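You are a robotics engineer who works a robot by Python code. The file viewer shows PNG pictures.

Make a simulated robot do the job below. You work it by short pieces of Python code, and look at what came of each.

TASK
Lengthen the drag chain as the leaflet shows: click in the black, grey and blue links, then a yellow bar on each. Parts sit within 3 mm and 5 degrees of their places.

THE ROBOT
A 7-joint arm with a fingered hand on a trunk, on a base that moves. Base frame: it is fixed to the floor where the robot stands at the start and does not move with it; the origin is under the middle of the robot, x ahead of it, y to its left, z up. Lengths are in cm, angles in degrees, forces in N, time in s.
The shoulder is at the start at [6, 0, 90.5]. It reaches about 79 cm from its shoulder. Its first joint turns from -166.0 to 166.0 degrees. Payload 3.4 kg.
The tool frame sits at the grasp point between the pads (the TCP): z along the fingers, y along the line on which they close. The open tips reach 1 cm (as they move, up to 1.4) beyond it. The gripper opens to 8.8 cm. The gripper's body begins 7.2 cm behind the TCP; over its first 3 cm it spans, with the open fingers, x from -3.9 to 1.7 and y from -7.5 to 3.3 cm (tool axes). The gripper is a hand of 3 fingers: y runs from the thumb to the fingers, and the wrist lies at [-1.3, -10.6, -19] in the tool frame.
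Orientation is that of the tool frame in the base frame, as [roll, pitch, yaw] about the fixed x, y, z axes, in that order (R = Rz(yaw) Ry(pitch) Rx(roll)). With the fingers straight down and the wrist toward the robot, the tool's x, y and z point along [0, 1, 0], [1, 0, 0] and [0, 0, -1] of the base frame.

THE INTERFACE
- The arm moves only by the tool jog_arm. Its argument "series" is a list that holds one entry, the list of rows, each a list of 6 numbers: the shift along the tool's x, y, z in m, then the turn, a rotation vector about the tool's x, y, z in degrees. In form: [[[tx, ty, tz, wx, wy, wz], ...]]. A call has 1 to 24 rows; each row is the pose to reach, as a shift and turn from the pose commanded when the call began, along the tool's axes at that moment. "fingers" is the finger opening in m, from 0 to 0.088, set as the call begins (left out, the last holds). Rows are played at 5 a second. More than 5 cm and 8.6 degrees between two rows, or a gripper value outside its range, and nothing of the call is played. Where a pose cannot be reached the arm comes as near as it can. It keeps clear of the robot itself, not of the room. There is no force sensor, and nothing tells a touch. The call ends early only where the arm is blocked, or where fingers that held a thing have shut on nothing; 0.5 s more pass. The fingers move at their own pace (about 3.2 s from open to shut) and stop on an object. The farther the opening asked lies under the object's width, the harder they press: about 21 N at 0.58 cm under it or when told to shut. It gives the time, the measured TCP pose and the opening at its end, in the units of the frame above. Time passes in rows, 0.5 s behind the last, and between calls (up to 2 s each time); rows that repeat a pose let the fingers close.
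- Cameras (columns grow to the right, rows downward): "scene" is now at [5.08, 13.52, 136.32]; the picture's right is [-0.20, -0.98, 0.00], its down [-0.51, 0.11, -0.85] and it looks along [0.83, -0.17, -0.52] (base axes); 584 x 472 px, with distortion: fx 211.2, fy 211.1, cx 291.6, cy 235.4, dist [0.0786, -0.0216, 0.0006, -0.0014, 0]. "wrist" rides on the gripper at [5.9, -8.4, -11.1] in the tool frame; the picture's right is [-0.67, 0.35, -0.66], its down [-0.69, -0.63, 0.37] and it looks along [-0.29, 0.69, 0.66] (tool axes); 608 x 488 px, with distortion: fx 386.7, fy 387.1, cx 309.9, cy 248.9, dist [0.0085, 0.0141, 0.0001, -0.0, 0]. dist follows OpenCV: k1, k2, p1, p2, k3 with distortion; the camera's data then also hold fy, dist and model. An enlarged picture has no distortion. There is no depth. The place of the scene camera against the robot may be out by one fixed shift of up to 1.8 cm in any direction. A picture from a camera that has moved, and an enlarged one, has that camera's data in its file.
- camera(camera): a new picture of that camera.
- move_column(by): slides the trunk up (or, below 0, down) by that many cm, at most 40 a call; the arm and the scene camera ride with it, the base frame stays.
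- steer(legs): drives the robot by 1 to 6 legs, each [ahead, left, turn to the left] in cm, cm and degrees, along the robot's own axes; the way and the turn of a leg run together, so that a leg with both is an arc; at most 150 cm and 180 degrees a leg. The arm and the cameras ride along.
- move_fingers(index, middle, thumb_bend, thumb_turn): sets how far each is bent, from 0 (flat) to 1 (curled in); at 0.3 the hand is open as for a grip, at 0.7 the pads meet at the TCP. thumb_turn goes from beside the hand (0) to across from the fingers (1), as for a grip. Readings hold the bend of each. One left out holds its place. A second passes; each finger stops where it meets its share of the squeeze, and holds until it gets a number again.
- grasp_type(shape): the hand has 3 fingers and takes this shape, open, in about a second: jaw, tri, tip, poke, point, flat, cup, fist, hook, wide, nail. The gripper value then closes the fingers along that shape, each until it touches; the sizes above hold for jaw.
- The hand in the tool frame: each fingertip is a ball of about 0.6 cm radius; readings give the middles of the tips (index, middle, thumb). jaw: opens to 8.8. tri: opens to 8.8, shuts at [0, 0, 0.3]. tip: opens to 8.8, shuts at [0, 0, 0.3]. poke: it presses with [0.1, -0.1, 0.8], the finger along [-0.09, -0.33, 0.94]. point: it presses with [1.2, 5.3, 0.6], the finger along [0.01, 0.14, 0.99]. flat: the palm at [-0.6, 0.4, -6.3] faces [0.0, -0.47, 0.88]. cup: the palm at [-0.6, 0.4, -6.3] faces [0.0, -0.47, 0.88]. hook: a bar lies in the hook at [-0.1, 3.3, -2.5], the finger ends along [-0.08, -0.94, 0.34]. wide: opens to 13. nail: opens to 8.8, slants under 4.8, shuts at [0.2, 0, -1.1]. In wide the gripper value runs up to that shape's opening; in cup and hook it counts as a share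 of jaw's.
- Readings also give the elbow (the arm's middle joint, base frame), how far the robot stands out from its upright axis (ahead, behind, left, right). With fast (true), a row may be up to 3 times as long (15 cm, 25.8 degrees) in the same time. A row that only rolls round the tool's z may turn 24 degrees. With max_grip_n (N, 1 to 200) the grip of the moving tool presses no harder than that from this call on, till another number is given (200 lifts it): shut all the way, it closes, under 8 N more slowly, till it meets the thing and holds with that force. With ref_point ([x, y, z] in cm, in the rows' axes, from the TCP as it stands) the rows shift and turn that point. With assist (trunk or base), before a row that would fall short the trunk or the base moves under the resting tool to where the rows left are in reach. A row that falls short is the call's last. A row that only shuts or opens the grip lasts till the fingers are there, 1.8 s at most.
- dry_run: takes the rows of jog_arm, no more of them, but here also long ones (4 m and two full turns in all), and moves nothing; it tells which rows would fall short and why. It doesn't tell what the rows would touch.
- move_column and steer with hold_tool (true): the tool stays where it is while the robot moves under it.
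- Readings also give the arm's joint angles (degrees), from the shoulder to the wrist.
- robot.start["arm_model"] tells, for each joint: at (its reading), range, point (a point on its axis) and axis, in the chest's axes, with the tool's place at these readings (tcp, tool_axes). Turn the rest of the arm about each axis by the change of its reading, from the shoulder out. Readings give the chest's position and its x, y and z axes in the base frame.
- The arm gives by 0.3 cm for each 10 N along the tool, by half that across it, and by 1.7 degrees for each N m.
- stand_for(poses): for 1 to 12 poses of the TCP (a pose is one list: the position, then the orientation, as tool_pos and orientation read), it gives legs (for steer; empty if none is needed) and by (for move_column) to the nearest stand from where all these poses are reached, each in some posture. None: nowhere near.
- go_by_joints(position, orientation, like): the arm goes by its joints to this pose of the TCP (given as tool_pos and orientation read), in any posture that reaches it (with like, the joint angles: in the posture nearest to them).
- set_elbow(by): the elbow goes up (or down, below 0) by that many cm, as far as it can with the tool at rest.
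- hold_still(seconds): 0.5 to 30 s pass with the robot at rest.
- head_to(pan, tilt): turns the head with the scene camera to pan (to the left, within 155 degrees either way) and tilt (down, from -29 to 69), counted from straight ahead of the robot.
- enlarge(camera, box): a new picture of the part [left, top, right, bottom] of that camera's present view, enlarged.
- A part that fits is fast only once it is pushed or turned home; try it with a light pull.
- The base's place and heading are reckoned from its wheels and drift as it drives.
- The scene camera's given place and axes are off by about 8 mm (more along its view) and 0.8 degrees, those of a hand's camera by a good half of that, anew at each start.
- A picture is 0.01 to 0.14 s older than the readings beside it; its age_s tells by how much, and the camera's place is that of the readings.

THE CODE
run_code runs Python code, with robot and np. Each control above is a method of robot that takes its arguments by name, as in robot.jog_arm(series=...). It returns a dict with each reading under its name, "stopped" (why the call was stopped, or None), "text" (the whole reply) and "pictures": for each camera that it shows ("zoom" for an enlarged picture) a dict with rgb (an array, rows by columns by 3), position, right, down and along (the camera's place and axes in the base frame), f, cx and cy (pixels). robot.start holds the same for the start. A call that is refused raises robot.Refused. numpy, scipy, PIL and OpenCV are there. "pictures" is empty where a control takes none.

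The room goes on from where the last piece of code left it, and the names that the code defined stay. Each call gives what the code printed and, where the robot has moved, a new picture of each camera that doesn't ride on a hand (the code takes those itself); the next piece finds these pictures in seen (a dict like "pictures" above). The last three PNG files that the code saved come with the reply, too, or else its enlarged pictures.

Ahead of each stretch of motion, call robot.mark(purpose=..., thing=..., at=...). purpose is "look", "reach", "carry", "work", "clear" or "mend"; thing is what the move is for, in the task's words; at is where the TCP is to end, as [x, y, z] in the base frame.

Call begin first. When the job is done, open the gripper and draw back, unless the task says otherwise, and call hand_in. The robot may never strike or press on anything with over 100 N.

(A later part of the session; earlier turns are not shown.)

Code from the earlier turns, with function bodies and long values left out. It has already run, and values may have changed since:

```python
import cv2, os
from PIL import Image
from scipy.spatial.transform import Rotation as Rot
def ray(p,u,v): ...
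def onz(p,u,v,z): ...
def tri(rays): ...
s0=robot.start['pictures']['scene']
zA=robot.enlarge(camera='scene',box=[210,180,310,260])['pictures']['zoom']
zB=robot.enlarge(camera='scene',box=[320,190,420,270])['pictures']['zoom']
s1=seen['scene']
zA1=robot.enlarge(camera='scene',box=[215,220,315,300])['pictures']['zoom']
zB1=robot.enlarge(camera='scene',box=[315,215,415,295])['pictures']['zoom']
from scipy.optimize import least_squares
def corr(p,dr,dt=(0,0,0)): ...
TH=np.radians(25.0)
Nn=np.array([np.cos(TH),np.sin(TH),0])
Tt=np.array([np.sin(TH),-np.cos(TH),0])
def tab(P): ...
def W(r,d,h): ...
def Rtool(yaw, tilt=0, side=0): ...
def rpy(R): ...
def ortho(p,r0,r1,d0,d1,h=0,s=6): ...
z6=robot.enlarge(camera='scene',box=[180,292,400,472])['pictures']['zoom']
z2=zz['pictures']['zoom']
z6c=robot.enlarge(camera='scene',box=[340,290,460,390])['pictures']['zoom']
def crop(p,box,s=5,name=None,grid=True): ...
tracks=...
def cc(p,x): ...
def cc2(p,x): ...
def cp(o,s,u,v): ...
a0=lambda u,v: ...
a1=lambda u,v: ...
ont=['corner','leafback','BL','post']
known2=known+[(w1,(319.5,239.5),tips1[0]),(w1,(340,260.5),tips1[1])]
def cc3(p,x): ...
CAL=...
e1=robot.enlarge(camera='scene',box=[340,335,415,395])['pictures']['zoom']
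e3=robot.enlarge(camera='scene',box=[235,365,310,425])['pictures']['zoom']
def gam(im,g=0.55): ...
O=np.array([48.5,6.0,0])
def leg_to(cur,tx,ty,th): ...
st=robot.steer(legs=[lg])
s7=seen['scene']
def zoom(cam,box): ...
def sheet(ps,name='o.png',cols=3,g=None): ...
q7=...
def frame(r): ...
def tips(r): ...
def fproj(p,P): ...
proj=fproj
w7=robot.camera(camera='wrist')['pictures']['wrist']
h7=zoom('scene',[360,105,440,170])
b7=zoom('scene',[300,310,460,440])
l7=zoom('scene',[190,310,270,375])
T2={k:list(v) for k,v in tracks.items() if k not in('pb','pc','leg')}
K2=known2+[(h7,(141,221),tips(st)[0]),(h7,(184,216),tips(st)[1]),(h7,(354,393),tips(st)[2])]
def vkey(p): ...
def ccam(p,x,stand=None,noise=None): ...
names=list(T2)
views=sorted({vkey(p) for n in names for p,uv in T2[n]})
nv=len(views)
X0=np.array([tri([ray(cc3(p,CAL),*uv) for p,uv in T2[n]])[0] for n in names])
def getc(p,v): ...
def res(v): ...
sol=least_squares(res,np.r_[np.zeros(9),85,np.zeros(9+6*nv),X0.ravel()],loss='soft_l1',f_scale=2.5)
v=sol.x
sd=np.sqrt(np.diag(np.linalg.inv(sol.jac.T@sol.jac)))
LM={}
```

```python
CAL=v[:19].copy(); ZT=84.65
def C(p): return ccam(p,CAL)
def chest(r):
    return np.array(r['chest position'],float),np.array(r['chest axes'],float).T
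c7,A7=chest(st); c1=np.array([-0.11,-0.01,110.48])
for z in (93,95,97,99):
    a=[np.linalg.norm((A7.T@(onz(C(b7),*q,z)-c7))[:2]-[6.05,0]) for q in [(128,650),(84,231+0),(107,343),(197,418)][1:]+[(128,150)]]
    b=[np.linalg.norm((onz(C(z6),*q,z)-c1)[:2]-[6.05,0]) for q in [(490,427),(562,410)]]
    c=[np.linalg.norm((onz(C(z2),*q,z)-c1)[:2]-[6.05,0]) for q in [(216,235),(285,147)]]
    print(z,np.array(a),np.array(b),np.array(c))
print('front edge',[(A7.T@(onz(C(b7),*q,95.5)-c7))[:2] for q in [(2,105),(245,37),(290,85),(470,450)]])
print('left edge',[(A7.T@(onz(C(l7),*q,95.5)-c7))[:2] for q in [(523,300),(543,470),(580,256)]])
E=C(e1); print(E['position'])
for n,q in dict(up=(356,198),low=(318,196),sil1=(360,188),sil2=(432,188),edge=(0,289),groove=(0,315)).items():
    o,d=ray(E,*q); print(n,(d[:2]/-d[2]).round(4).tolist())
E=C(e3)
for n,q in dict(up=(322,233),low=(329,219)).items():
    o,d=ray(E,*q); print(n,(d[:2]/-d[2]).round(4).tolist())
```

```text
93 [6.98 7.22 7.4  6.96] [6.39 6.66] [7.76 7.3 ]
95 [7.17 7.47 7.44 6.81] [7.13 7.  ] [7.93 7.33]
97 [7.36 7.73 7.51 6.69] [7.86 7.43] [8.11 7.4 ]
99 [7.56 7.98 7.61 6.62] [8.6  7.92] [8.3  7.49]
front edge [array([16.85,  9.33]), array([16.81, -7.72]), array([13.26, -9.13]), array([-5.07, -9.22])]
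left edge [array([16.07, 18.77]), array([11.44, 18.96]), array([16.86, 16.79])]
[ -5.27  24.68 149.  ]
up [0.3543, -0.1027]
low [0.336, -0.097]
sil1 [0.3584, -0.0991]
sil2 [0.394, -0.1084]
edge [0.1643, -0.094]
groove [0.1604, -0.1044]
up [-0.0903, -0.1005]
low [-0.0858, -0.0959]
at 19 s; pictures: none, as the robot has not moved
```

```python
def setframe(o,thdeg):
    global O,TH,Nn,Tt
    O=np.array([o[0],o[1],0.]);TH=np.radians(thdeg);Nn=np.array([np.cos(TH),np.sin(TH),0]);Tt=np.array([np.sin(TH),-np.cos(TH),0])
d=(LM['screwFR']+LM['screwBR']-LM['screwFL']-LM['screwBL']); th0=np.degrees(np.arctan2(d[1],d[0]))+90; print(th0)
setframe(LM['corner'],th0); LT={n:tab(P) for n,P in LM.items()}
for n in LT: print(n,LT[n])
A=C(zA);A1=C(zA1)
for n,a,b in [('blk pin',(362,158),(345,98)),('blk hook tip',(401,163),(377,106)),('blk nose top',(358,139),(339,81)),('grey pin',(262,285),(254,248)),('grey hookL',(198,242),(194,205)),('grey hookR',(240,221),(231,179)),('bar',(98,279),(104,235))]:
    X,e=tri([ray(A,*a),ray(A1,*b)]); print(n,tab(X),e[0])
# frame in present odometry
Rz=Rot.from_euler('z',-CAL[18],degrees=True).as_matrix(); c=np.array([37.1,-40.3,0])
setframe(c+Rz@(O-c-np.array([CAL[16],CAL[17],0])),th0-CAL[18]); print(O,np.degrees(TH),tab(c7))
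print('leg',[tab(onz(C(l7),*q,0)) for q in [(447,363),(493,349),(487,300)]])
AM=robot.start['arm_model']; Q0=np.array(AM['at']); PT=np.array(AM['point']); AX=np.array(AM['axis']); AX/=np.linalg.norm(AX,axis=1)[:,None]; RNG=np.array(AM['range'])
TCP0=np.array(AM['tcp']); RT0=np.array(AM['tool_axes']).T
def fk(q):
    R=np.eye(3);t=np.zeros(3);Ts=[]
    for i in range(7):
        Ri=cv2.Rodrigues(AX[i]*np.radians(q[i]-Q0[i]))[0]
        t=t+R@(PT[i]-Ri@PT[i]); R=R@Ri; Ts.append((R,t))
    return R@TCP0+t,R@RT0,Ts
def armpts(r):
    c,A=chest(r); P,R,Ts=fk(r['joint angles']); return np.array([c+A@(Ts[i][0]@PT[i]+Ts[i][1]) for i in range(7)]+[c+A@P])
print(armpts(st),st['tool_pos'])
print('wrist in tool',RT0.T@(PT[5]-TCP0),RT0.T@(PT[6]-TCP0),RT0.T@AX[6])
def overlay(p,r,box,s):
    im=crop(p,box,s).copy(); q=C(p); Pp=armpts(r); uv=(proj(q,Pp)-box[:2]+.5)*s-.5
    im=gam(im,0.7).copy()
    for a,b in zip(uv[3:-1],uv[4:]): cv2.line(im,tuple(a.astype(int)),tuple(b.astype(int)),(255,0,0),1)
    for t in np.arange(0,21,4):
        dirn=(Pp[4]-Pp[5]);dirn/=np.linalg.norm(dirn);X=Pp[5]+t*dirn
        n=np.cross(dirn,X-q['position']);n/=np.linalg.norm(n)
        for k in (-5,-4,-3,0,3,4,5):
            u=(proj(q,X+k*n)[0]-box[:2]+.5)*s-.5; cv2.circle(im,tuple(u.astype(int)),2,(0,255,0) if abs(k)!=4 else (255,255,0),-1)
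    return im
Image.fromarray(np.hstack([overlay(s0,robot.start,(380,120,584,290),5),overlay(s7,st,(360,0,560,170),5)])).save('o.png')
```

```text
25.917239024960963
corner [0.   0.   0.06]
cornerb [ 0.02 -0.08 -2.49]
c2 [-12.11   0.52  -0.55]
leafback [19.69 41.59  0.05]
leafL [19.77 21.95  0.72]
BL [ 0.5  69.94 -0.19]
leafR [61.96 22.66  0.68]
post [ 6.84 69.21 -0.04]
blue [86.45 41.7   0.31]
b3 [-33.66 -48.39  13.28]
b4 [-32.58 -41.29  13.68]
plateBL [34.19 19.04  0.77]
plateFL [33.99  8.38  1.08]
pin [37.02 11.01  2.93]
screwFL [35.04  9.53  1.3 ]
leafTR [61.16 37.03 27.17]
leafTL [19.42 36.75 26.81]
screwBL [35.16 17.8   1.3 ]
screwBR [91.66 17.8   1.07]
screwFR [91.79  9.53  0.78]
leg [-14.82   3.91 -84.67]
leg2 [  3.39   3.71 -84.63]
blk pin [34.72 63.96  2.08] 0.15641771961734396
blk hook tip [36.23 59.68  2.58] 0.061262578873718464
blk nose top [34.75 64.81  3.8 ] 0.03140760810073166
grey pin [14.06 47.05  1.92] 0.03587639206236767
grey hookL [11.82 53.64  3.88] 0.02705958493338664
grey hookR [16.75 55.69  3.58] 0.04787965355332322
bar [ 4.91 59.2   0.3 ] 0.040898941560132775
[49.7   5.15  0.  ] 25.38401419201929 [ 35.66 -31.    25.69]
leg [array([  3.17,   3.56, -84.65]), array([  7.08,   3.56, -84.65]), array([  7.21,   7.38, -84.65])]
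[[ 42.49 -37.85  95.02]
 [ 42.49 -37.84 110.37]
 [ 41.05 -37.94 118.05]
 [ 41.01 -38.75 136.58]
 [ 49.73 -40.45 142.22]
 [ 69.96 -44.03 147.11]
 [ 73.79 -42.28 141.53]
 [ 79.08 -38.47 128.14]] [78.94, -38.32, 128.22]
wrist in tool [ -1.28 -10.59 -18.98] [ -1.27  -6.38 -13.39] [0.  0.6 0.8]
at 19 s; pictures: none, as the robot has not moved
```

View /workdir/runs/start0/o.png

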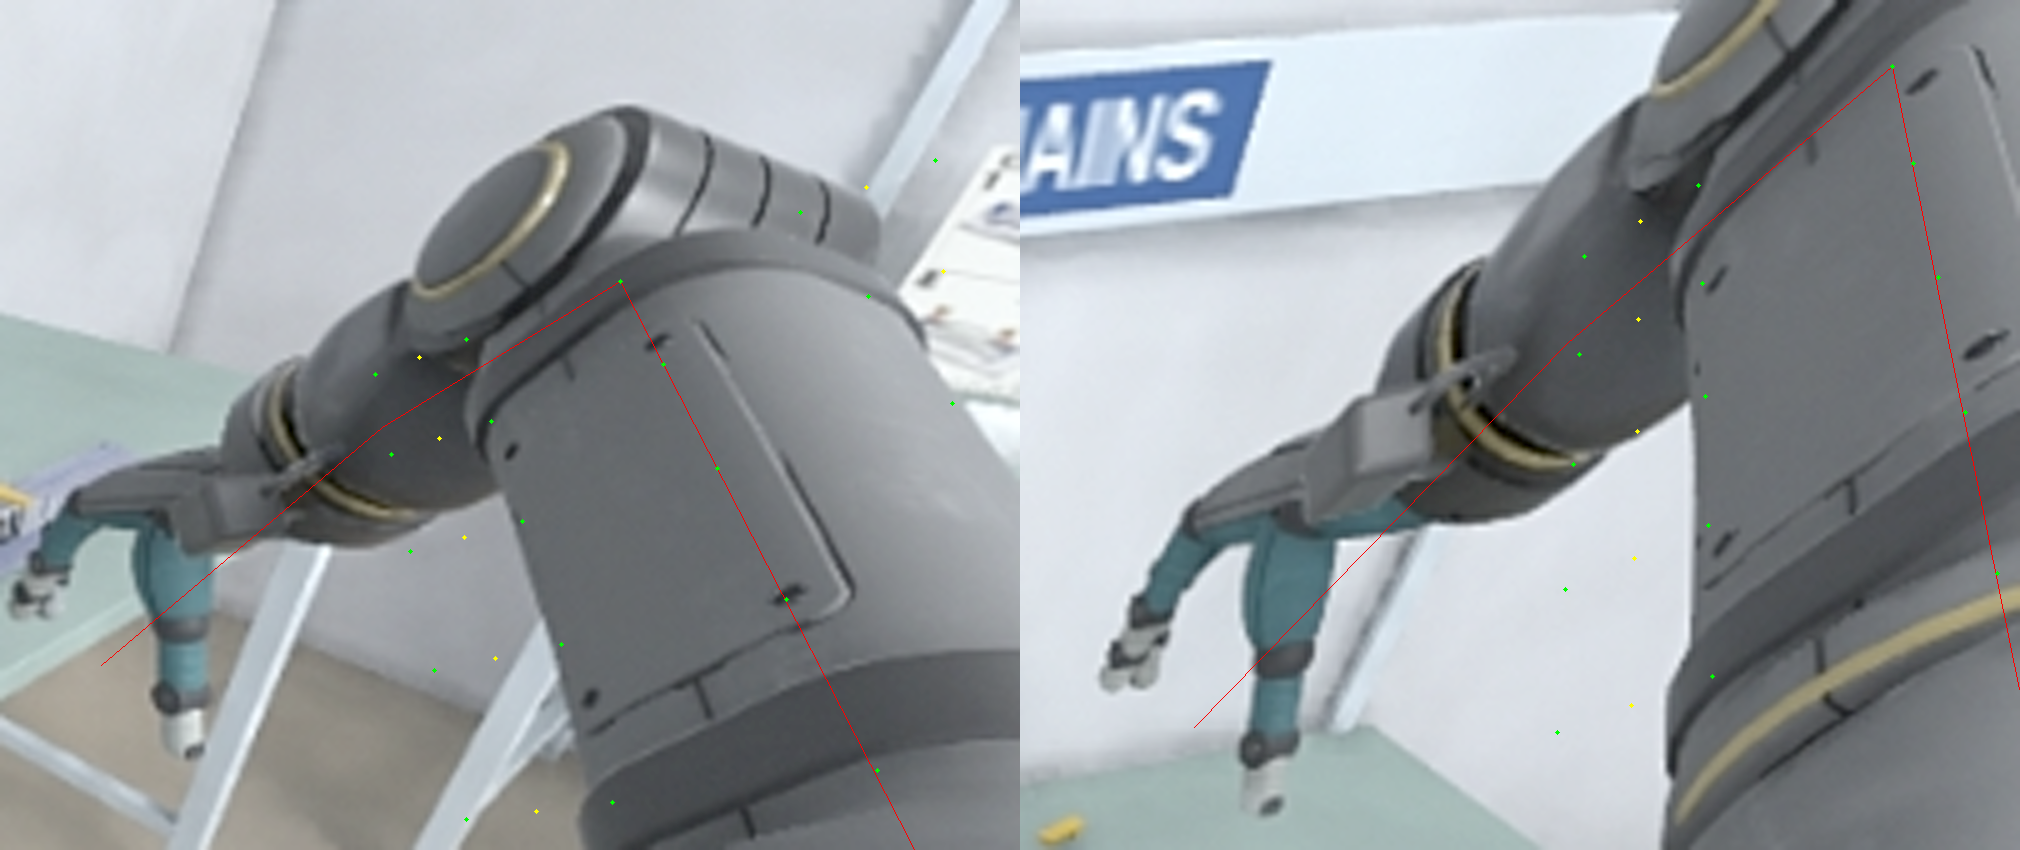

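```python
from scipy.optimize import minimize
# everything in table coords (right, depth, height) - right handed
LP0=np.array([19.6,22.0,0.7]); LU=np.array([42.0,0.5,0]); LV=np.array([-0.2,14.8,26.4])
def dleaf(P):
    P=np.atleast_2d(P)-LP0; a=np.clip(P@LU/(LU@LU),0,1); b=np.clip(P@LV/(LV@LV),0,1)
    return np.linalg.norm(P-a[:,None]*LU-b[:,None]*LV,axis=1)
def chestT(r,d,h,th=0):
    A=Rot.from_euler('z',90+th,degrees=True).as_matrix(); return np.array([r,d,h]),A
HS=np.array([[-1.3,-8.5,-16.2,3.3],[-1.3,-6.4,-13.4,3.3],[-1.3,-4.4,-10.7,3.3],[-1,-1,-8.5,3.2],[-0.5,3,-6,2.8],[6.3,-9.4,-12.1,2.4],[0,-4,-5,2]])
def spheres(q,ch):
    c,A=ch; P,R,Ts=fk(q); J=np.array([Ts[i][0]@PT[i]+Ts[i][1] for i in range(7)])
    S=[np.r_[J[3],6.5]]+[np.r_[J[4]+(J[5]-J[4])*t,3.6] for t in np.linspace(-0.2,1,25)]+[np.r_[J[5],4.3]]+[np.r_[P+R@h[:3],h[3]] for h in HS]
    S=np.array(S); S[:,:3]=c+S[:,:3]@A.T; return S,c+A@P,A@R,c+J@A.T
def clear(q,ch):
    S,P,R,J=spheres(q,ch); return np.r_[dleaf(S[:,:3])-S[:,3],S[:,2]-S[:,3]]
def RT(yaw,tilt=0,lean=0):
    # table coords; yaw: direction of tool y, 0 = +depth, + to the left; lean about the pinch line first, then tilt about tool x
    y=np.array([-np.sin(np.radians(yaw)),np.cos(np.radians(yaw)),0]); z=np.array([0,0,-1.]); x=np.cross(y,z)
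    return np.stack([x,y,z],1)@Rot.from_euler('y',lean,degrees=True).as_matrix()@Rot.from_euler('x',-tilt,degrees=True).as_matrix()
def best(Pt,ch,yaw,ytol,ttol,ltol,n=6,seed=0):
    rng=np.random.default_rng(seed); out=None
    for k in range(n):
        q0=np.array([rng.uniform(-30,30),60,rng.uniform(-70,70),50,rng.uniform(-60,60),40,rng.uniform(-60,60)])
        def eq(x):
            S,P,R,J=spheres(x[:7]*50,ch); return np.r_[P-Pt,20*Rot.from_matrix(RT(*(x[7:10]*50)).T@R).as_rotvec()]
        s=minimize(lambda x:-x[10],np.r_[q0/50,yaw/50,0,0,0],method='SLSQP',constraints=[dict(type='eq',fun=eq),dict(type='ineq',fun=lambda x:clear(x[:7]*50,ch)-x[10])],
           bounds=[tuple(r/50) for r in RNG]+[((yaw-ytol)/50,(yaw+ytol)/50),(-ttol/50,ttol/50),(-ltol/50,ltol/50),(-20,6)],options=dict(maxiter=60))
        if np.abs(eq(s.x)).max()<0.05 and (out is None or s.x[10]>out[10]): out=s.x
    if out is None: return None
    S,P,R,J=spheres(out[:7]*50,ch); return dict(cl=round(out[10],2),ori=(out[7:10]*50).round(0),q=(out[:7]*50).round(0),wrist=J[5].round(1),elbow=J[3].round(1))
ch=chestT(35.6,-6.9,26.9)
import time;t0=time.time()
for yaw,yt,tt,lt in [(-90,1,1,45),(-90,15,15,45),(90,1,1,45),(90,15,15,45),(-90,30,45,60),(0,180,60,60)]:
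    print(yaw,yt,tt,best(np.array([37.4,60.8,2.8]),ch,yaw,yt,tt,lt,n=3),time.time()-t0)
```

```text
-90 1 1 {'cl': np.float64(-1.44), 'ori': array([-89.,  -1.,  20.]), 'q': array([ -6.,  70.,   6.,  50., 126., -59., -48.]), 'wrist': array([27.3, 52.8, 20.4]), 'elbow': array([32.6, 24.6, 32.7])} 1.086745262145996
-90 15 15 {'cl': np.float64(0.44), 'ori': array([-75., -15.,  16.]), 'q': array([ -1.,  64.,   1.,  57., 152., -42., -82.]), 'wrist': array([34.1, 52.5, 22.7]), 'elbow': array([35. , 24. , 35.4])} 2.1367907524108887
90 1 1 {'cl': np.float64(-1.97), 'ori': array([ 89.,  -1., -33.]), 'q': array([  10.,   68.,   -5.,   55.,   64.,   53., -151.]), 'wrist': array([47.5, 51.3, 19.6]), 'elbow': array([40.5, 24.1, 33.4])} 3.295722007751465
90 15 15 {'cl': np.float64(0.31), 'ori': array([ 75., -15., -25.]), 'q': array([   4.,   63.,   -3.,   58.,   36.,   36., -109.]), 'wrist': array([40.6, 52.1, 22.5]), 'elbow': array([37.4, 23.9, 35.6])} 4.3688132762908936
-90 30 45 {'cl': np.float64(0.61), 'ori': array([-60., -18.,  14.]), 'q': array([  1.,  65.,  -1.,  54., -13.,  40.,  70.]), 'wrist': array([36.8, 53.1, 23.1]), 'elbow': array([36. , 24.2, 35. ])} 5.2780115604400635
0 180 60 {'cl': np.float64(0.61), 'ori': array([-6., -8., -3.]), 'q': array([ 1., 65., -1., 54., -7., 33.,  9.]), 'wrist': array([36.8, 53.1, 23.1]), 'elbow': array([36. , 24.1, 35. ])} 6.066511869430542
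at 19 s; pictures: none, as the robot has not moved
```

```python
def show(n,b): print(n,None if b is None else ' '.join(f'{k}={v}' for k,v in b.items()))
for yaw in (111,-69):
    for yt,tt,lt in [(1,1,40),(5,12,40)]: show(('grey',yaw,yt,tt),best(np.array([15.4,50.8,2.6]),ch,yaw,yt,tt,lt,n=4))
for yaw in (58,-122,-32,148):
    for yt,tt,lt in [(1,1,20),(1,1,40),(5,15,40)]: show(('bar',yaw,yt,tt),best(np.array([6.7,61,1.2]),ch,yaw,yt,tt,lt,n=3))
for P in [(32,61),(28,61),(24,61),(28,57)]:
    for yt,tt,lt in [(1,1,40),(5,12,40)]: show((P,yt,tt),best(np.array([P[0],P[1],2.6]),ch,-90,yt,tt,lt,n=3))
```

```text
('grey', 111, 1, 1) cl=-0.42 ori=[110.  -1. -14.] q=[  -7.   64.    7.   59.   38.   58. -126.] wrist=[26.2 51.2 21.5] elbow=[32.3 23.8 35.3]
('grey', 111, 5, 12) cl=0.34 ori=[106. -12.  -9.] q=[  -9.   63.   10.   58.   21.   54. -106.] wrist=[22.1 50.6 23.3] elbow=[31.  23.4 35.9]
('grey', -69, 1, 1) cl=5.67 ori=[-70.  -1.   0.] q=[-48.  78. -42.  43.   6.  73. 101.] wrist=[ 6.2 46.1 21.8] elbow=[18.  18.3 30. ]
('grey', -69, 5, 12) cl=5.72 ori=[-64.  -2.  -3.] q=[-48.  77. -44.  45.   9.  71.  93.] wrist=[ 6.6 46.1 21.9] elbow=[17.8 18.1 30.2]
('bar', 58, 1, 1) cl=0.17 ori=[ 57.   1. -20.] q=[-41.  95. -81.  32. 109.  44. -67.] wrist=[13.  50.7 19.3] elbow=[21.1 20.9 24. ]
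('bar', 58, 1, 1) cl=3.52 ori=[ 57.  -1. -32.] q=[-51.  96. -80.  44. 105.  35. -71.] wrist=[10.4 47.9 18.2] elbow=[17.6 18.  23.8]
('bar', 58, 5, 15) cl=3.67 ori=[ 53.  -3. -31.] q=[-48.  95. -79.  37. -91. -35. 126.] wrist=[ 9.  48.2 18.6] elbow=[18.5 18.9 24. ]
('bar', -122, 1, 1) None
('bar', -122, 1, 1) None
('bar', -122, 5, 15) None
('bar', -32, 1, 1) cl=3.89 ori=[-31.   0.  20.] q=[-47.  95. -79.  31.  61.  43.  64.] wrist=[ 7.7 48.  18.6] elbow=[19.1 19.4 23.8]
('bar', -32, 1, 1) cl=3.89 ori=[-31.   0.  20.] q=[-47.  95. -79.  31.  61.  43.  64.] wrist=[ 7.7 48.  18.6] elbow=[19.1 19.4 23.8]
('bar', -32, 5, 15) cl=3.89 ori=[-31.   0.  20.] q=[-47.  95. -79.  32.  62.  42.  63.] wrist=[ 7.8 48.  18.6] elbow=[19.1 19.3 23.8]
('bar', 148, 1, 1) None
('bar', 148, 1, 1) None
('bar', 148, 5, 15) None
((32, 61), 1, 1) cl=-2.32 ori=[-89.  -1.  24.] q=[-10.  72.  10.  48. 120. -61. -40.] wrist=[21.9 51.9 19.6] elbow=[30.5 24.4 31.8]
((32, 61), 5, 12) cl=-0.48 ori=[-85. -12.  19.] q=[ -7.  67.   6.  53. 138. -51. -57.] wrist=[26.3 52.4 21.8] elbow=[32.2 24.2 34. ]
((28, 61), 1, 1) cl=0.47 ori=[-91.   1.  40.] q=[-52.  98. -81.  57.  42.  48. 125.] wrist=[16.9 48.1 16.2] elbow=[17.4 17.6 22.7]
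((28, 61), 5, 12) cl=-0.99 ori=[-85. -12.  21.] q=[-10.  68.   9.  51. 134. -53. -52.] wrist=[22.4 51.9 21.5] elbow=[30.7 24.1 33.4]
((24, 61), 1, 1) cl=2.28 ori=[-89.   1.  40.] q=[-52.  97. -80.  51.  37.  51. 129.] wrist=[13.3 47.8 16.2] elbow=[17.3 17.5 22.9]
((24, 61), 5, 12) cl=-1.73 ori=[-85. -12.  23.] q=[-13.  71.  12.  48. 129. -55. -47.] wrist=[18.4 51.1 21.2] elbow=[29.1 24.  32.4]
((28, 57), 1, 1) cl=-0.16 ori=[-91.   1.  40.] q=[-51.  73. -46.  74. 164. -37. -26.] wrist=[16.9 44.1 16.2] elbow=[17.3 17.2 32.1]
((28, 57), 5, 12) cl=-0.11 ori=[-85. -12.  11.] q=[-10.  65.   9.  54. 139. -61. -59.] wrist=[22.1 51.3 22.8] elbow=[30.8 23.8 34.7]
at 19 s; pictures: none, as the robot has not moved
```

```python
from scipy.interpolate import CubicSpline, PchipInterpolator
from scipy.spatial.transform import Slerp, RotationSpline
MT=lambda: np.stack([Tt,Nn,[0,0,1.]],1)      # table -> base
last=st
_P,_R=frame(st)
CAMP=_R.T@(w7['position']-_P); CAMR=_R.T@np.stack([w7['right'],w7['down'],w7['along']],1); print(CAMP,CAMR.T)
def wcam(Pt,Rt):
    R=MT()@Rt; p=dict(w7); p['position']=W(*Pt)+R@CAMP; p['right'],p['down'],p['along']=(R@CAMR).T; return C(p)
def cur():
    P,R=frame(last); return tab(P),MT().T@R
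CMD=list(cur())
def path(way,v=3.0,wd=6.5,start=None,ease=True):
    P0,R0=start or CMD; Ps=np.array([P0]+[w_[0] for w_ in way],float); Rs=Rot.from_matrix([R0]+[w_[1] for w_ in way])
    seg=np.maximum(np.maximum(np.linalg.norm(np.diff(Ps,axis=0),axis=1)/v,np.degrees((Rs[:-1].inv()*Rs[1:]).magnitude())/wd),1e-3)
    t=np.r_[0,np.cumsum(seg)]
    fP=PchipInterpolator(t,Ps,axis=0); fR=Slerp(t,Rs)
    n=max(2,int(np.ceil(t[-1]))+(2 if ease else 0))
    while True:
        wv=np.ones(n)
        if ease and n>=5: wv[[0,-1]]=0.33; wv[[1,-2]]=0.67
        s=np.minimum(np.cumsum(wv)/wv.sum()*t[-1],t[-1]); PP=fP(s); RR=fR(s); R_=Rot.concatenate([Rs[0],RR])
        if np.linalg.norm(np.diff(np.vstack([P0,PP]),axis=0),axis=1).max()<4.8 and np.degrees((R_[:-1].inv()*R_[1:]).magnitude()).max()<8.4: break
        n+=1
    return [(p,r.as_matrix()) for p,r in zip(PP,RR)]
def rows_of(poses,start=None):
    P0,R0=start or CMD
    return [[float(a) for a in np.r_[R0.T@(P-P0)/100,np.degrees(Rot.from_matrix(R0.T@R).as_rotvec())]] for P,R in poses]
def tarm(r): return np.array([tab(p) for p in armpts(r)])
def chT(r):
    c,A=chest(r); return tab(c),MT().T@A
def status(r=None):
    r=r or last; P,R=cur(); J=tarm(r); cl=clear(np.array(r['joint angles']),chT(r)); n=len(cl)//2
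    print('t',r['time'],'stop',r['stopped'],'TCP',P,'err',P-CMD[0],'rot err',np.degrees(Rot.from_matrix(R@CMD[1].T).as_rotvec()),'gap',r['finger_gap'])
    print('  q',r['joint angles'],'elbow',J[3],'wrist',J[5],'leaf clear %.2f'%cl[:n].min(),'chest',chT(r)[0],'trunk',r['trunk travel left (down, up)'])
def play(poses,quiet=False,**kw):
    global last,CMD
    k=int(np.ceil(len(poses)/24)); m=int(np.ceil(len(poses)/k))
    for i in range(0,len(poses),m):
        ps=poses[i:i+m]; r=robot.jog_arm(series=[rows_of(ps)],**kw); last=r; kw.pop('fingers',None)
        CMD=[ps[-1][0].copy(),ps[-1][1].copy()]
        if r['stopped']:
            print(r['text']); status(); CMD=list(cur()); return r
    if not quiet: status()
    return r
def go(way,v=3.0,wd=6.5,**kw): return play(path(way,v,wd),**kw)
def dry(way): print(robot.dry_run(series=[rows_of([(np.array(p,float),R) for p,R in way])])['text'])
Pl=np.array([63,-13.5,-4.]); Rl=RT(82,30)
cam=wcam(Pl,Rl); print(tab(cam['position']))
im=w7['rgb'].copy()
def line(im,cam,a,b,col=(255,0,0),s=1,o=(0,0)):
    X=np.array([W(*(np.array(a,float)*(1-t)+np.array(b,float)*t)) for t in np.linspace(0,1,30)]); z=(X-cam['position'])@cam['along']; X=X[z>0.5*np.linalg.norm(X-cam['position'],axis=1)]
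    if len(X)>1: cv2.polylines(im,[(((proj(cam,X)-o+.5)*s-.5)*16).astype(np.int32)],False,col,1,cv2.LINE_AA,4)
for h in (1,10.5): line(im,cam,(44.9,-44,h),(44.9,-14,h)); line(im,cam,(44.9,-14,h),(16.6,-14,h))
line(im,cam,(44.9,-14,1),(44.9,-14,10.5)); line(im,cam,(44.9,-30,1),(44.9,-30,10.5),(0,255,0)); line(im,cam,(0,0,0),(100,0,0),(0,0,255))
Image.fromarray(im).save('pred.png')
way=[(np.array([63,-6,20.]),RT(45,10)),(Pl,Rl)]
dry(way)
```

```text
[  5.76  -8.56 -11.19] [[-0.67  0.35 -0.65]
 [-0.69 -0.63  0.37]
 [-0.28  0.69  0.66]]
[ 74.26 -20.53   1.29]
every row is in reach
fingertips at the last pose, as now bent (base frame): [[62.8, -53.6, 82.9], [64.1, -53.1, 82.9], [65.9, -61.7, 78.1]]
at 19 s; pictures: scene, pred.png
```

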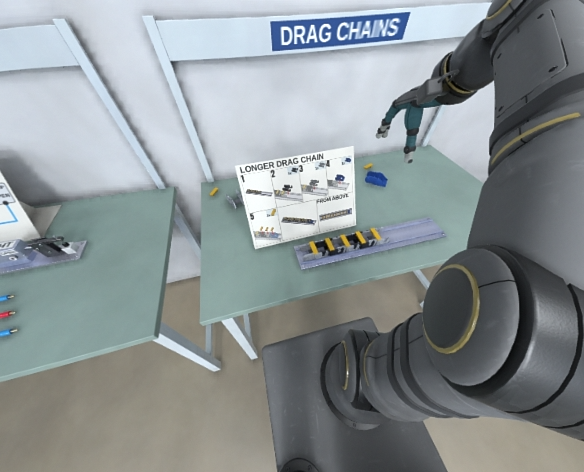

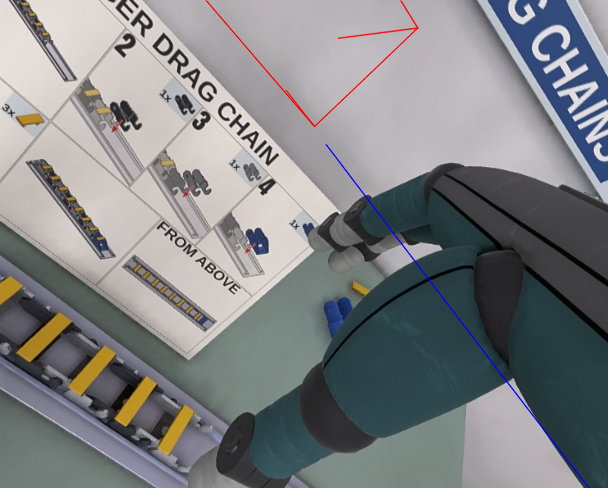

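```python
def mark(purpose,thing,Pt): robot.mark(purpose=purpose,thing=thing,at=[float(a) for a in W(*Pt)])
def wpic():
    p=robot.camera(camera='wrist')['pictures']['wrist']; p['cam']='w'; return p
def spic():
    p=robot.camera(camera='scene')['pictures']['scene']; p['cam']='s'; return p
L7=[zoom('wrist',b) for b in ([55,70,165,160],[130,135,240,225],[200,200,310,290],[0,90,150,270],[100,370,230,475],[0,265,130,400])]
Pl=np.array([66,-17,-1.]); Rl=RT(88,38)
way=[(np.array([64,-7,22.]),RT(45,12)),(Pl,Rl)]
mark('look','platform clearance over the table, to reach the black link',Pl)
go(way,v=3.5,wd=7)
w8=wpic(); r8=last
im=w8['rgb'].copy(); cam=C(w8)
for h in (0,5,10): line(im,cam,(44.9,-44,h),(44.9,-14,h))
line(im,cam,(44.9,-14,0),(44.9,-14,10)); line(im,cam,(0,0,0),(100,0,0),(0,0,255))
sheet([w8,im],'a.png'); sheet(L7,'b.png')
```

```text
t 23.4 stop None TCP [ 65.96 -16.29   1.17] err [-0.04  0.71  2.17] rot err [-0.84 -2.05 -3.77] gap 8.77
  q [92.9, 76.4, 22.8, 60.7, 0.5, 115.3, -155.7] elbow [ 61.93 -25.22  28.82] wrist [ 85.67 -16.83  10.31] leaf clear 36.47 chest [ 35.74 -30.99  25.75] trunk [-57.8, 1.2]
at 23 s; pictures: scene, a.png, b.png
```

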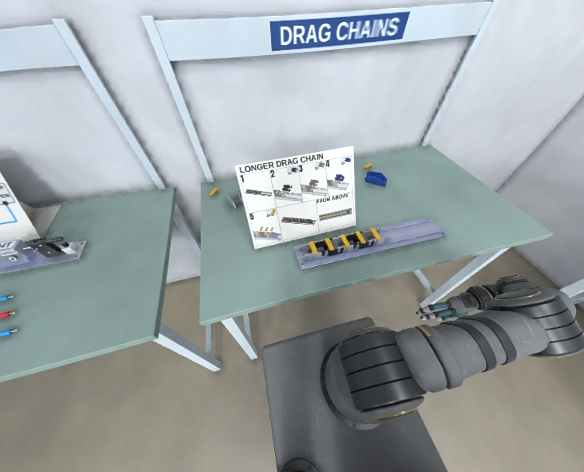

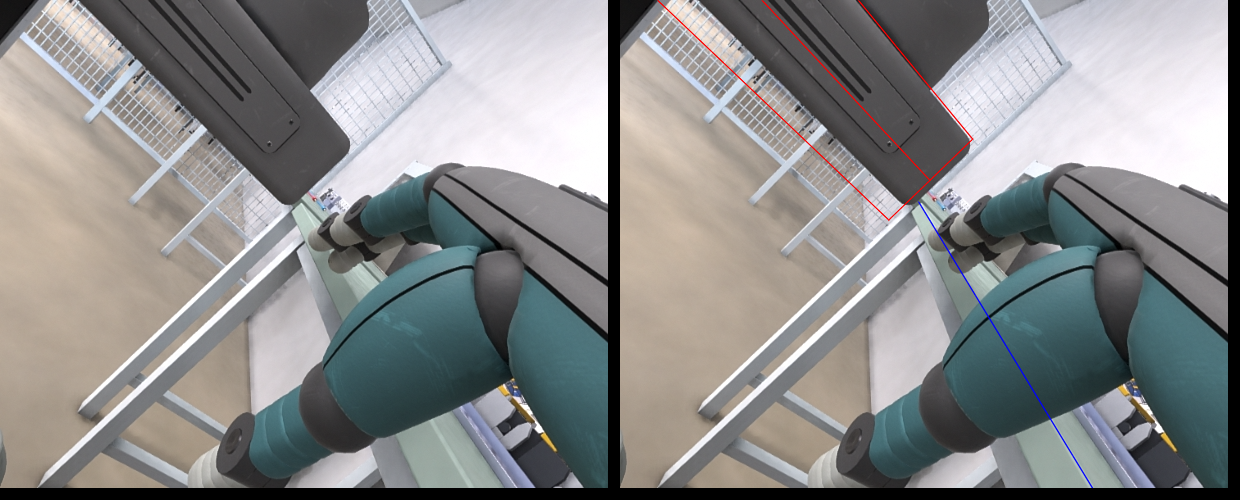

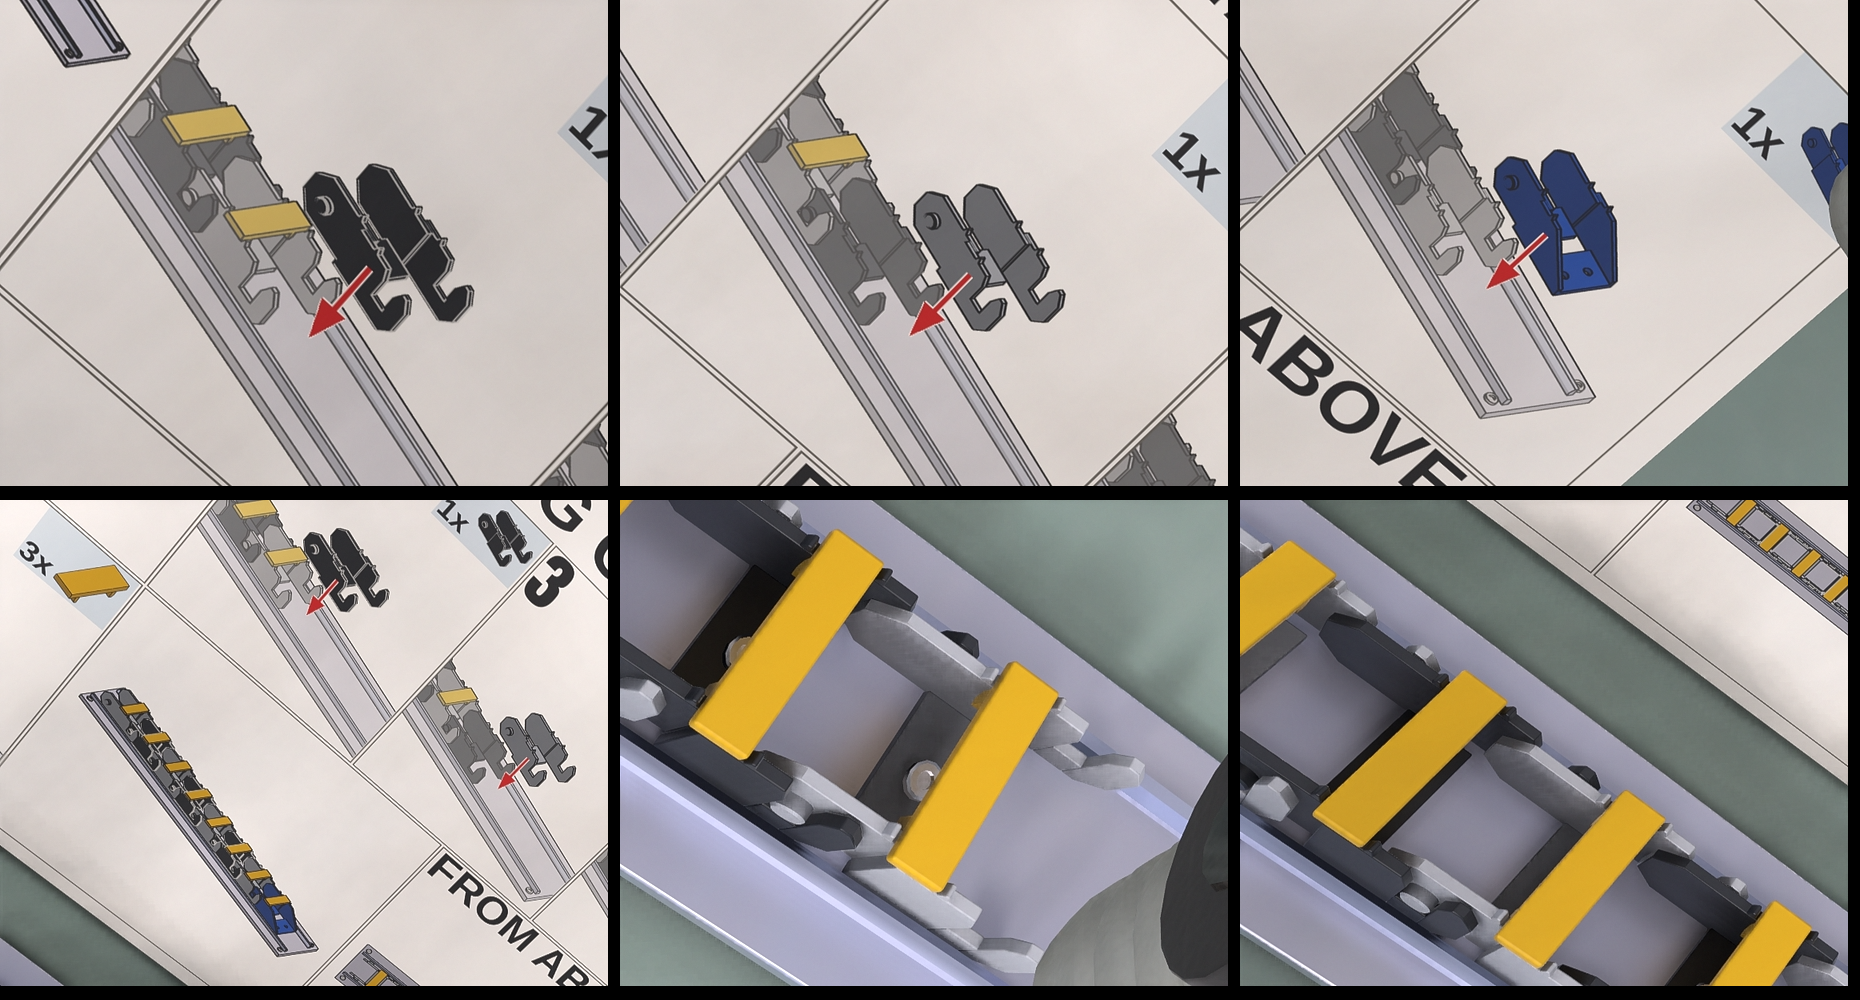

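```python
print(r8['text'])
print(robot.dry_run(series=[[[0,0,0,0,0,0]]])['text'],np.array(tips(r8)))
e8=zoom('wrist',[255,150,355,230])
def onplane(p,u,v,ax,val):
    o,d=ray(p,u,v); o=tab(o); d=MT().T@d; return o+d*(val-o[ax])/d[ax]
print(tab(C(w8)['position']),[onplane(C(w8),*q,0,43.7) for q in [(282,201),(180,104),(80,9),(347,137),(260,29),(325,180)]])
for nm,ch_ in (('straight',chestT(35.6,-6.8,26.95)),('slant',chestT(30.7+6.05*0.788,2-6.05*0.616,26.95,52))):
  for yaw,yt,tt,lt,h in [(-90,1,1,45,3.5),(-90,5,8,45,3.2),(-90,10,15,45,2.9),(90,5,8,45,3.2),(90,10,15,45,2.9)]:
    def best2():
        return best(np.array([37.4,60.8,h]),(ch_[0]+ch_[1]@[6.05,0,0]-np.array([0,6.05,0]),ch[1]),yaw,yt,tt,lt,n=3)
    show((nm,yaw,yt,tt),best2())
```

```text
time: 23.4
tool_pos: [63.25, -61.42, 85.82]
orientation: [144.1, -0.7, -160.4]
finger_gap: 8.77
shape: jaw
bend: [0.3, 0.3, 0.3, 0.97]
fingertips: [[0.48, 4.87, 0.2], [-0.91, 5.02, 0.33], [0.02, -5.11, 0.08]]
joint angles: [92.9, 76.4, 22.8, 60.7, 0.5, 115.3, -155.7]
elbow: [53.4, -61.67, 113.34]
out of reach, approached as far as the arm can: row 17 (row 17: joint 6 at its end (1 is at the shoulder); short by 1.2 cm and 2.0 degrees)
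joints allow a turn about the tool's z of: [320.0, 0.0]
trunk travel left (down, up): [-57.8, 1.2]
robot x, y, heading: [37.08, -40.31, 24.8]
stands out: [27.1, 28.0, 26.7, 54.3]
chest position: [37.02, -40.42, 110.4]
chest axes: [[0.9083, 0.4182, 0.0008], [-0.4182, 0.9083, 0.0005], [-0.0005, -0.0008, 1.0]]
head pan, tilt: [-15.0, 51.9]
every row is in reach
fingertips at the last pose, as now bent (base frame): [[61.6, -57.7, 88.6], [62.8, -57.1, 88.5], [64.7, -65.2, 82.9]] [[ 61.47 -57.74  88.52]
 [ 62.71 -57.09  88.48]
 [ 64.57 -65.29  82.76]]
[ 77.69 -23.01   5.18] [array([ 43.7 , -14.03,   1.9 ]), array([ 43.7 , -25.39,   1.64]), array([ 43.7 , -33.9 ,   1.42]), array([ 43.7 , -14.1 ,   9.92]), array([ 43.7 , -24.91,  10.07]), array([ 43.7 , -12.66,   6.  ])]
('straight', -90, 1, 1) cl=-0.9 ori=[-89.  -1.  23.] q=[ -7.  66.   4.  56. 125. -55. -43.] wrist=[27.3 52.  20.6] elbow=[32.3 24.3 34.2]
('straight', -90, 5, 8) cl=0.03 ori=[-85.  -8.  17.] q=[ -4.  66.   3.  54. 137. -51. -61.] wrist=[30.2 52.9 22.2] elbow=[33.6 24.3 34.5]
('straight', -90, 10, 15) cl=0.51 ori=[-80. -15.  15.] q=[ -2.  66.   1.  53. 151. -48. -78.] wrist=[33.3 53.3 22.9] elbow=[34.8 24.4 34.7]
('straight', 90, 5, 8) cl=-0.31 ori=[ 85.  -8. -25.] q=[   6.   67.   -7.   52.   51.   50. -130.] wrist=[44.6 52.7 22.1] elbow=[38.8 24.4 34. ]
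('straight', 90, 10, 15) cl=0.33 ori=[ 80. -15. -26.] q=[   4.   63.   -3.   58.   39.   38. -117.] wrist=[41.3 52.  22.5] elbow=[37.7 24.  35.7]
('slant', -90, 1, 1) cl=1.54 ori=[-89.  -1.  16.] q=[ -3.  62.   2.  62. 130. -54. -53.] wrist=[27.3 54.2 21.6] elbow=[29.4 26.6 36.1]
('slant', -90, 5, 8) cl=2.17 ori=[-85.  -8.  12.] q=[ -1.  62.   0.  60. 143. -51. -69.] wrist=[30.1 54.8 22.8] elbow=[30.4 26.6 36.3]
('slant', -90, 10, 15) cl=2.45 ori=[-80. -15.  10.] q=[  1.  62.  -2.  59. 156. -47. -86.] wrist=[33.  55.  23.4] elbow=[31.4 26.6 36.3]
('slant', 90, 5, 8) cl=1.13 ori=[ 85.  -8. -22.] q=[   9.   65.  -11.   56.   54.   55. -134.] wrist=[44.7 53.7 22.5] elbow=[35.4 26.6 35. ]
('slant', 90, 10, 15) cl=1.88 ori=[ 80. -15. -22.] q=[   8.   61.   -7.   62.   43.   44. -123.] wrist=[41.5 53.4 22.9] elbow=[34.5 26.2 36.6]
at 23 s; pictures: scene, 078_zoom.png
```

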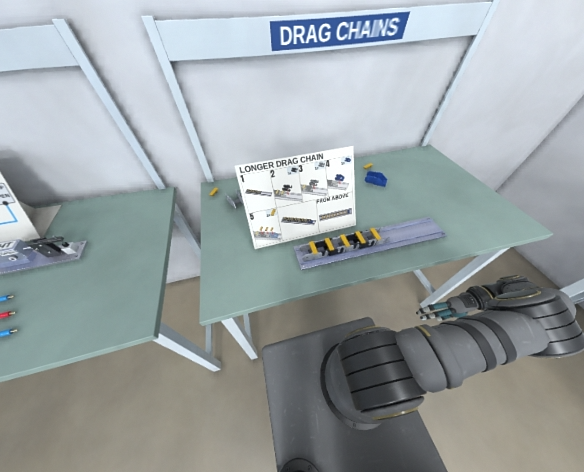

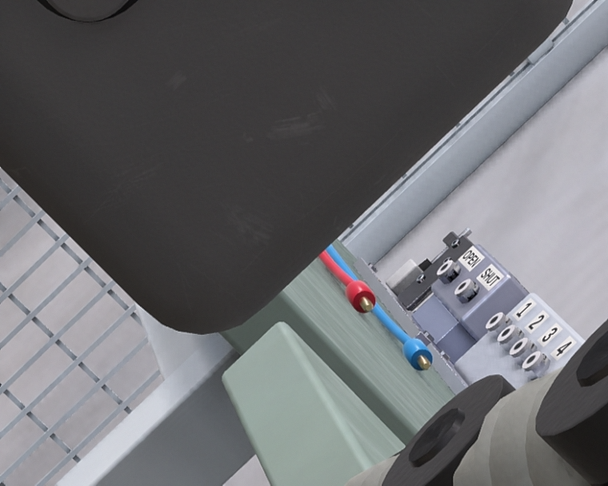

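```python
print('table corner seen at',onplane(C(e8),283,324,0,0.2))
def play(poses,quiet=False,**kw):
    global last,CMD
    k=int(np.ceil(len(poses)/24)); m=int(np.ceil(len(poses)/k))
    for i in range(0,len(poses),m):
        ps=poses[i:i+m]; r=robot.jog_arm(series=[rows_of(ps)],**kw); last=r; kw.pop('fingers',None)
        CMD=[ps[-1][0].copy(),ps[-1][1].copy()]
        if r['stopped'] or 'out of reach' in r['text']:
            print(r['text']); status(); CMD=list(cur()); raise RuntimeError('move ended early')
    if not quiet: status()
    return r
CMD=list(cur())
Pl=np.array([60,-12,20.]); Rl=RT(25,-12)
mark('reach','black link',Pl)
go([(Pl,Rl)],v=3.5,wd=7)
w9=wpic(); r9=last
im=w9['rgb'].copy(); cam=C(w9)
c_,A_=chT(last)
def rob(x,y,z): return c_*[1,1,0]+A_@np.array([x,y,0])*[1,1,0]+[0,0,z-ZT]
for z in (8,): line(im,cam,rob(24.5,-23.7,z),rob(24.5,23.7,z)); line(im,cam,rob(24.5,-23.7,z),rob(0,-23.7,z))
u=proj(cam,W(*rob(20,-5,10)))[0]; print(u)
e9=zoom('wrist',[0,250,250,450])
sheet([im,e9],'a.png')
```

```text
table corner seen at [0.2  0.73 0.24]
t 27.2 stop None TCP [ 60.06 -11.9   19.85] err [ 0.06  0.1  -0.15] rot err [-0.27 -0.13  0.12] gap 8.77
  q [101.1, -7.9, 25.9, 124.6, 29.6, 70.4, -113.5] elbow [ 35.52 -23.47  51.93] wrist [ 63.96 -17.11  40.65] leaf clear 35.61 chest [ 35.63 -31.1   25.68] trunk [-57.8, 1.2]
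[ 33.52 276.35]
at 27 s; pictures: scene, a.png
```

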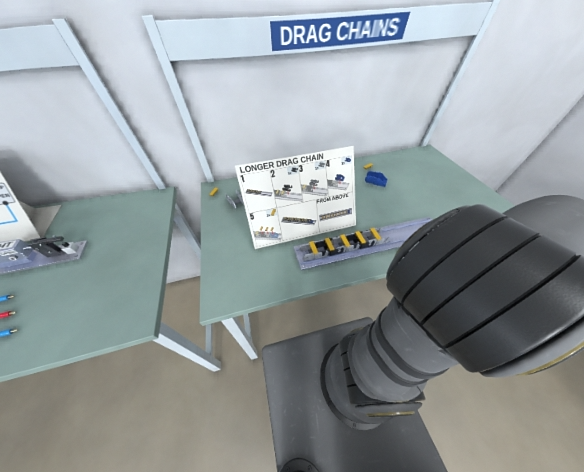

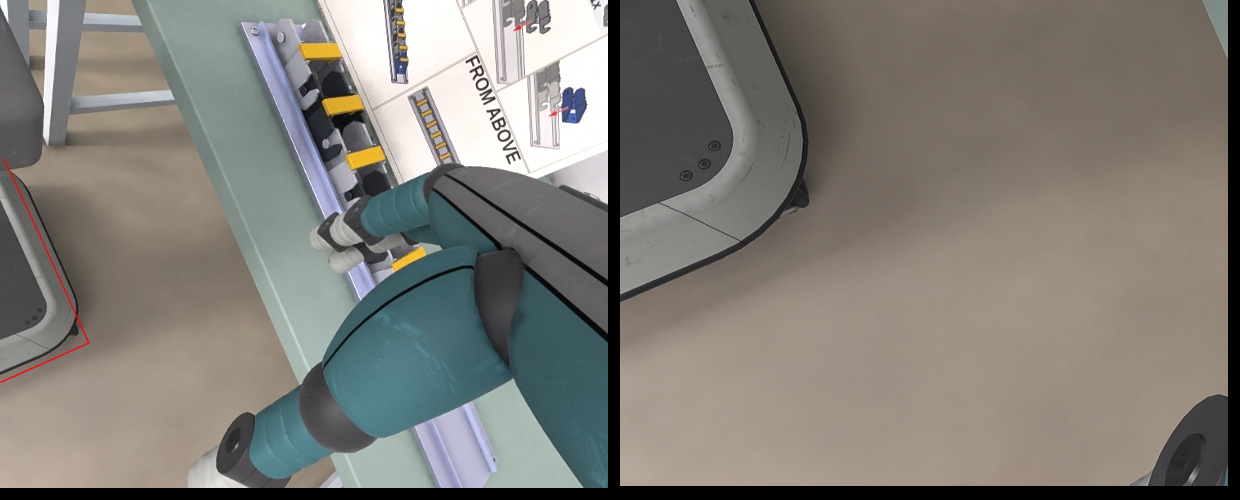

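```python
def torob(Pt): return A_.T@(np.array(Pt)-c_*[1,1,0])
def onh(p,u,v,h): return onplane(C(p),u,v,2,h)
for z in (4,10,16):
    print(z,[torob(onh(e9,*q,z-ZT))[:2] for q in [(138,3),(184,110),(188,140),(176,195),(189,205),(140,240),(100,260),(3,299)]],torob(onh(w9,27,183,z-ZT))[:2])
    print('   ',[(onz(C(z6),*q,z)-c1)[:2] for q in [(226,226),(428,165),(218,270),(462,205),(408,166),(250,212),(330,187)]])
f9=[zoom('wrist',b) for b in ([0,90,110,180],[230,5,340,95],[280,80,400,176],[420,405,520,485])]
sheet(f9,'a.png',cols=2)
```

```text
4 [array([26.91,  0.1 ]), array([ 26.73, -11.8 ]), array([ 25.96, -14.82]), array([ 23.05, -19.53]), array([ 23.71, -20.97]), array([ 18.81, -22.23]), array([ 15.3 , -22.46]), array([  7.7 , -22.18])] [27.11 18.4 ]
    [array([-22.5 ,  20.07]), array([23.35, 19.98]), array([-25.6 ,  12.93]), array([27.7 , 10.95]), array([18.97, 20.92]), array([-16.99,  21.26]), array([ 1.02, 21.41])]
10 [array([26.13, -1.06]), array([ 25.96, -12.33]), array([ 25.23, -15.18]), array([ 22.48, -19.64]), array([ 23.11, -21.  ]), array([ 18.46, -22.2 ]), array([ 15.14, -22.42]), array([  7.95, -22.15])] [26.32 16.26]
    [array([-21.78,  20.26]), array([22.17, 20.18]), array([-24.76,  13.41]), array([26.34, 11.52]), array([17.97, 21.08]), array([-16.5 ,  21.41]), array([ 0.76, 21.54])]
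16 [array([25.36, -2.22]), array([ 25.2 , -12.85]), array([ 24.51, -15.55]), array([ 21.92, -19.76]), array([ 22.5 , -21.04]), array([ 18.12, -22.17]), array([ 14.99, -22.37]), array([  8.2 , -22.12])] [25.54 14.12]
    [array([-21.06,  20.45]), array([20.99, 20.37]), array([-23.91,  13.9 ]), array([24.98, 12.09]), array([16.97, 21.24]), array([-16.01,  21.55]), array([ 0.51, 21.68])]
at 27 s; pictures: a.png
```

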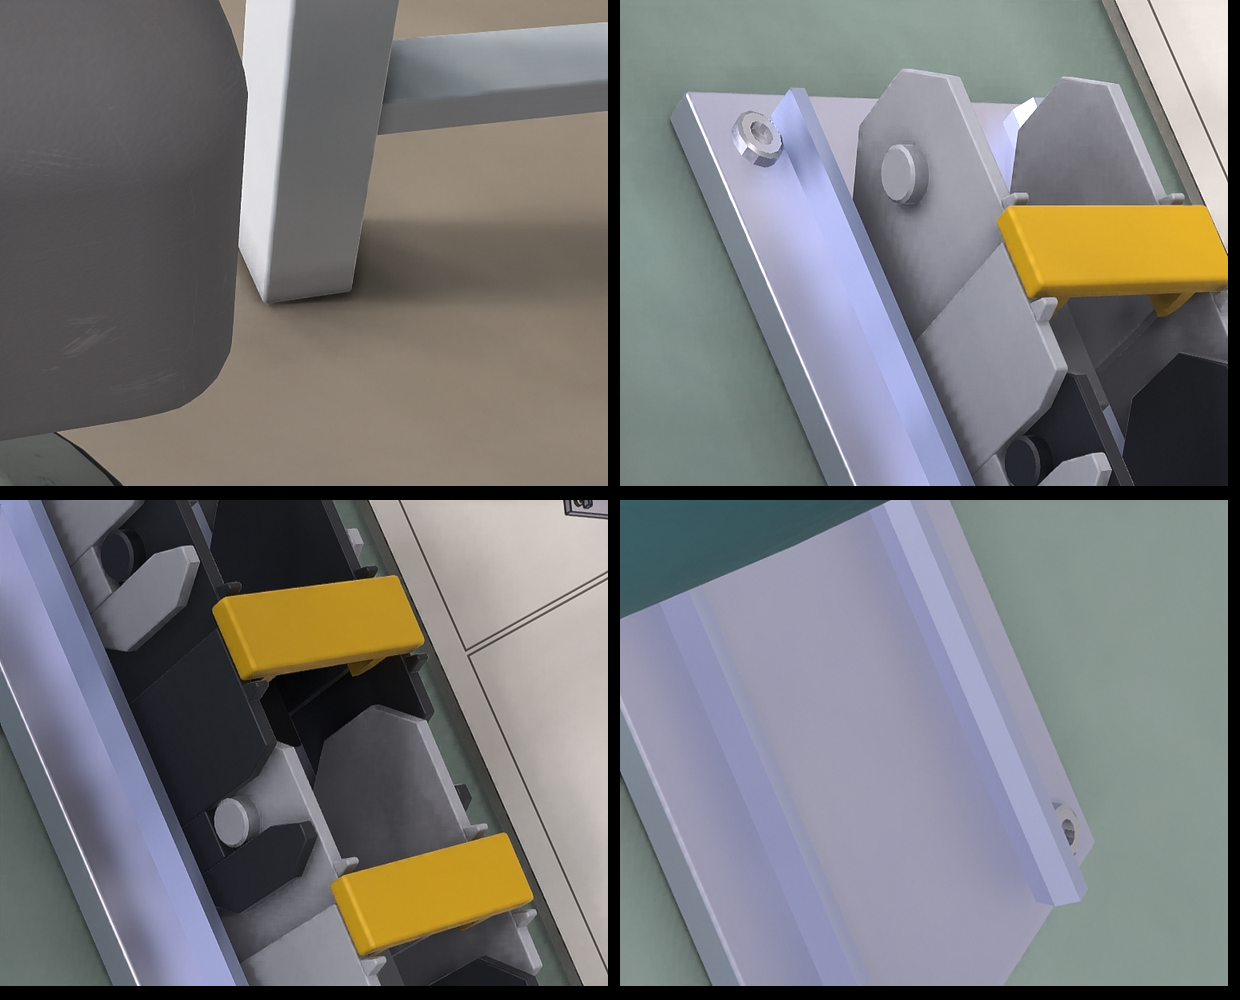

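```python
def T3(*obs):
    X,e=tri([ray(C(p),*uv) for p,uv in obs]); return tab(X),round(max(e),2)
print('leg',onh(f9[0],268,303,-ZT),onh(f9[0],353,290,-ZT))
for n,a,b in [('pin',(278,175),(165,318)),('screw',(140,131),(135,371)),('plateFL',(67,93),(120,399)),('rail',(171,88),(117,352)),('nose top',(284,70),(131,305)),('bar',(392,207),(212,281))]:
    print(n,T3((f9[1],a),(q7[0],b)))
print('screwBR',T3((f9[3],(450,332)),(q7[2],(323,208))))
print('platform corner',T3((f9[0],(188,165)),(b7,(257,50))))
from matplotlib.path import Path as _P if False else None
```

```text
Traceback (most recent call last):
  File "code41", line 9
    from matplotlib.path import Path as _P if False else None
                                           ^^
SyntaxError: invalid syntax
at 27 s; pictures: none, as the robot has not moved
```

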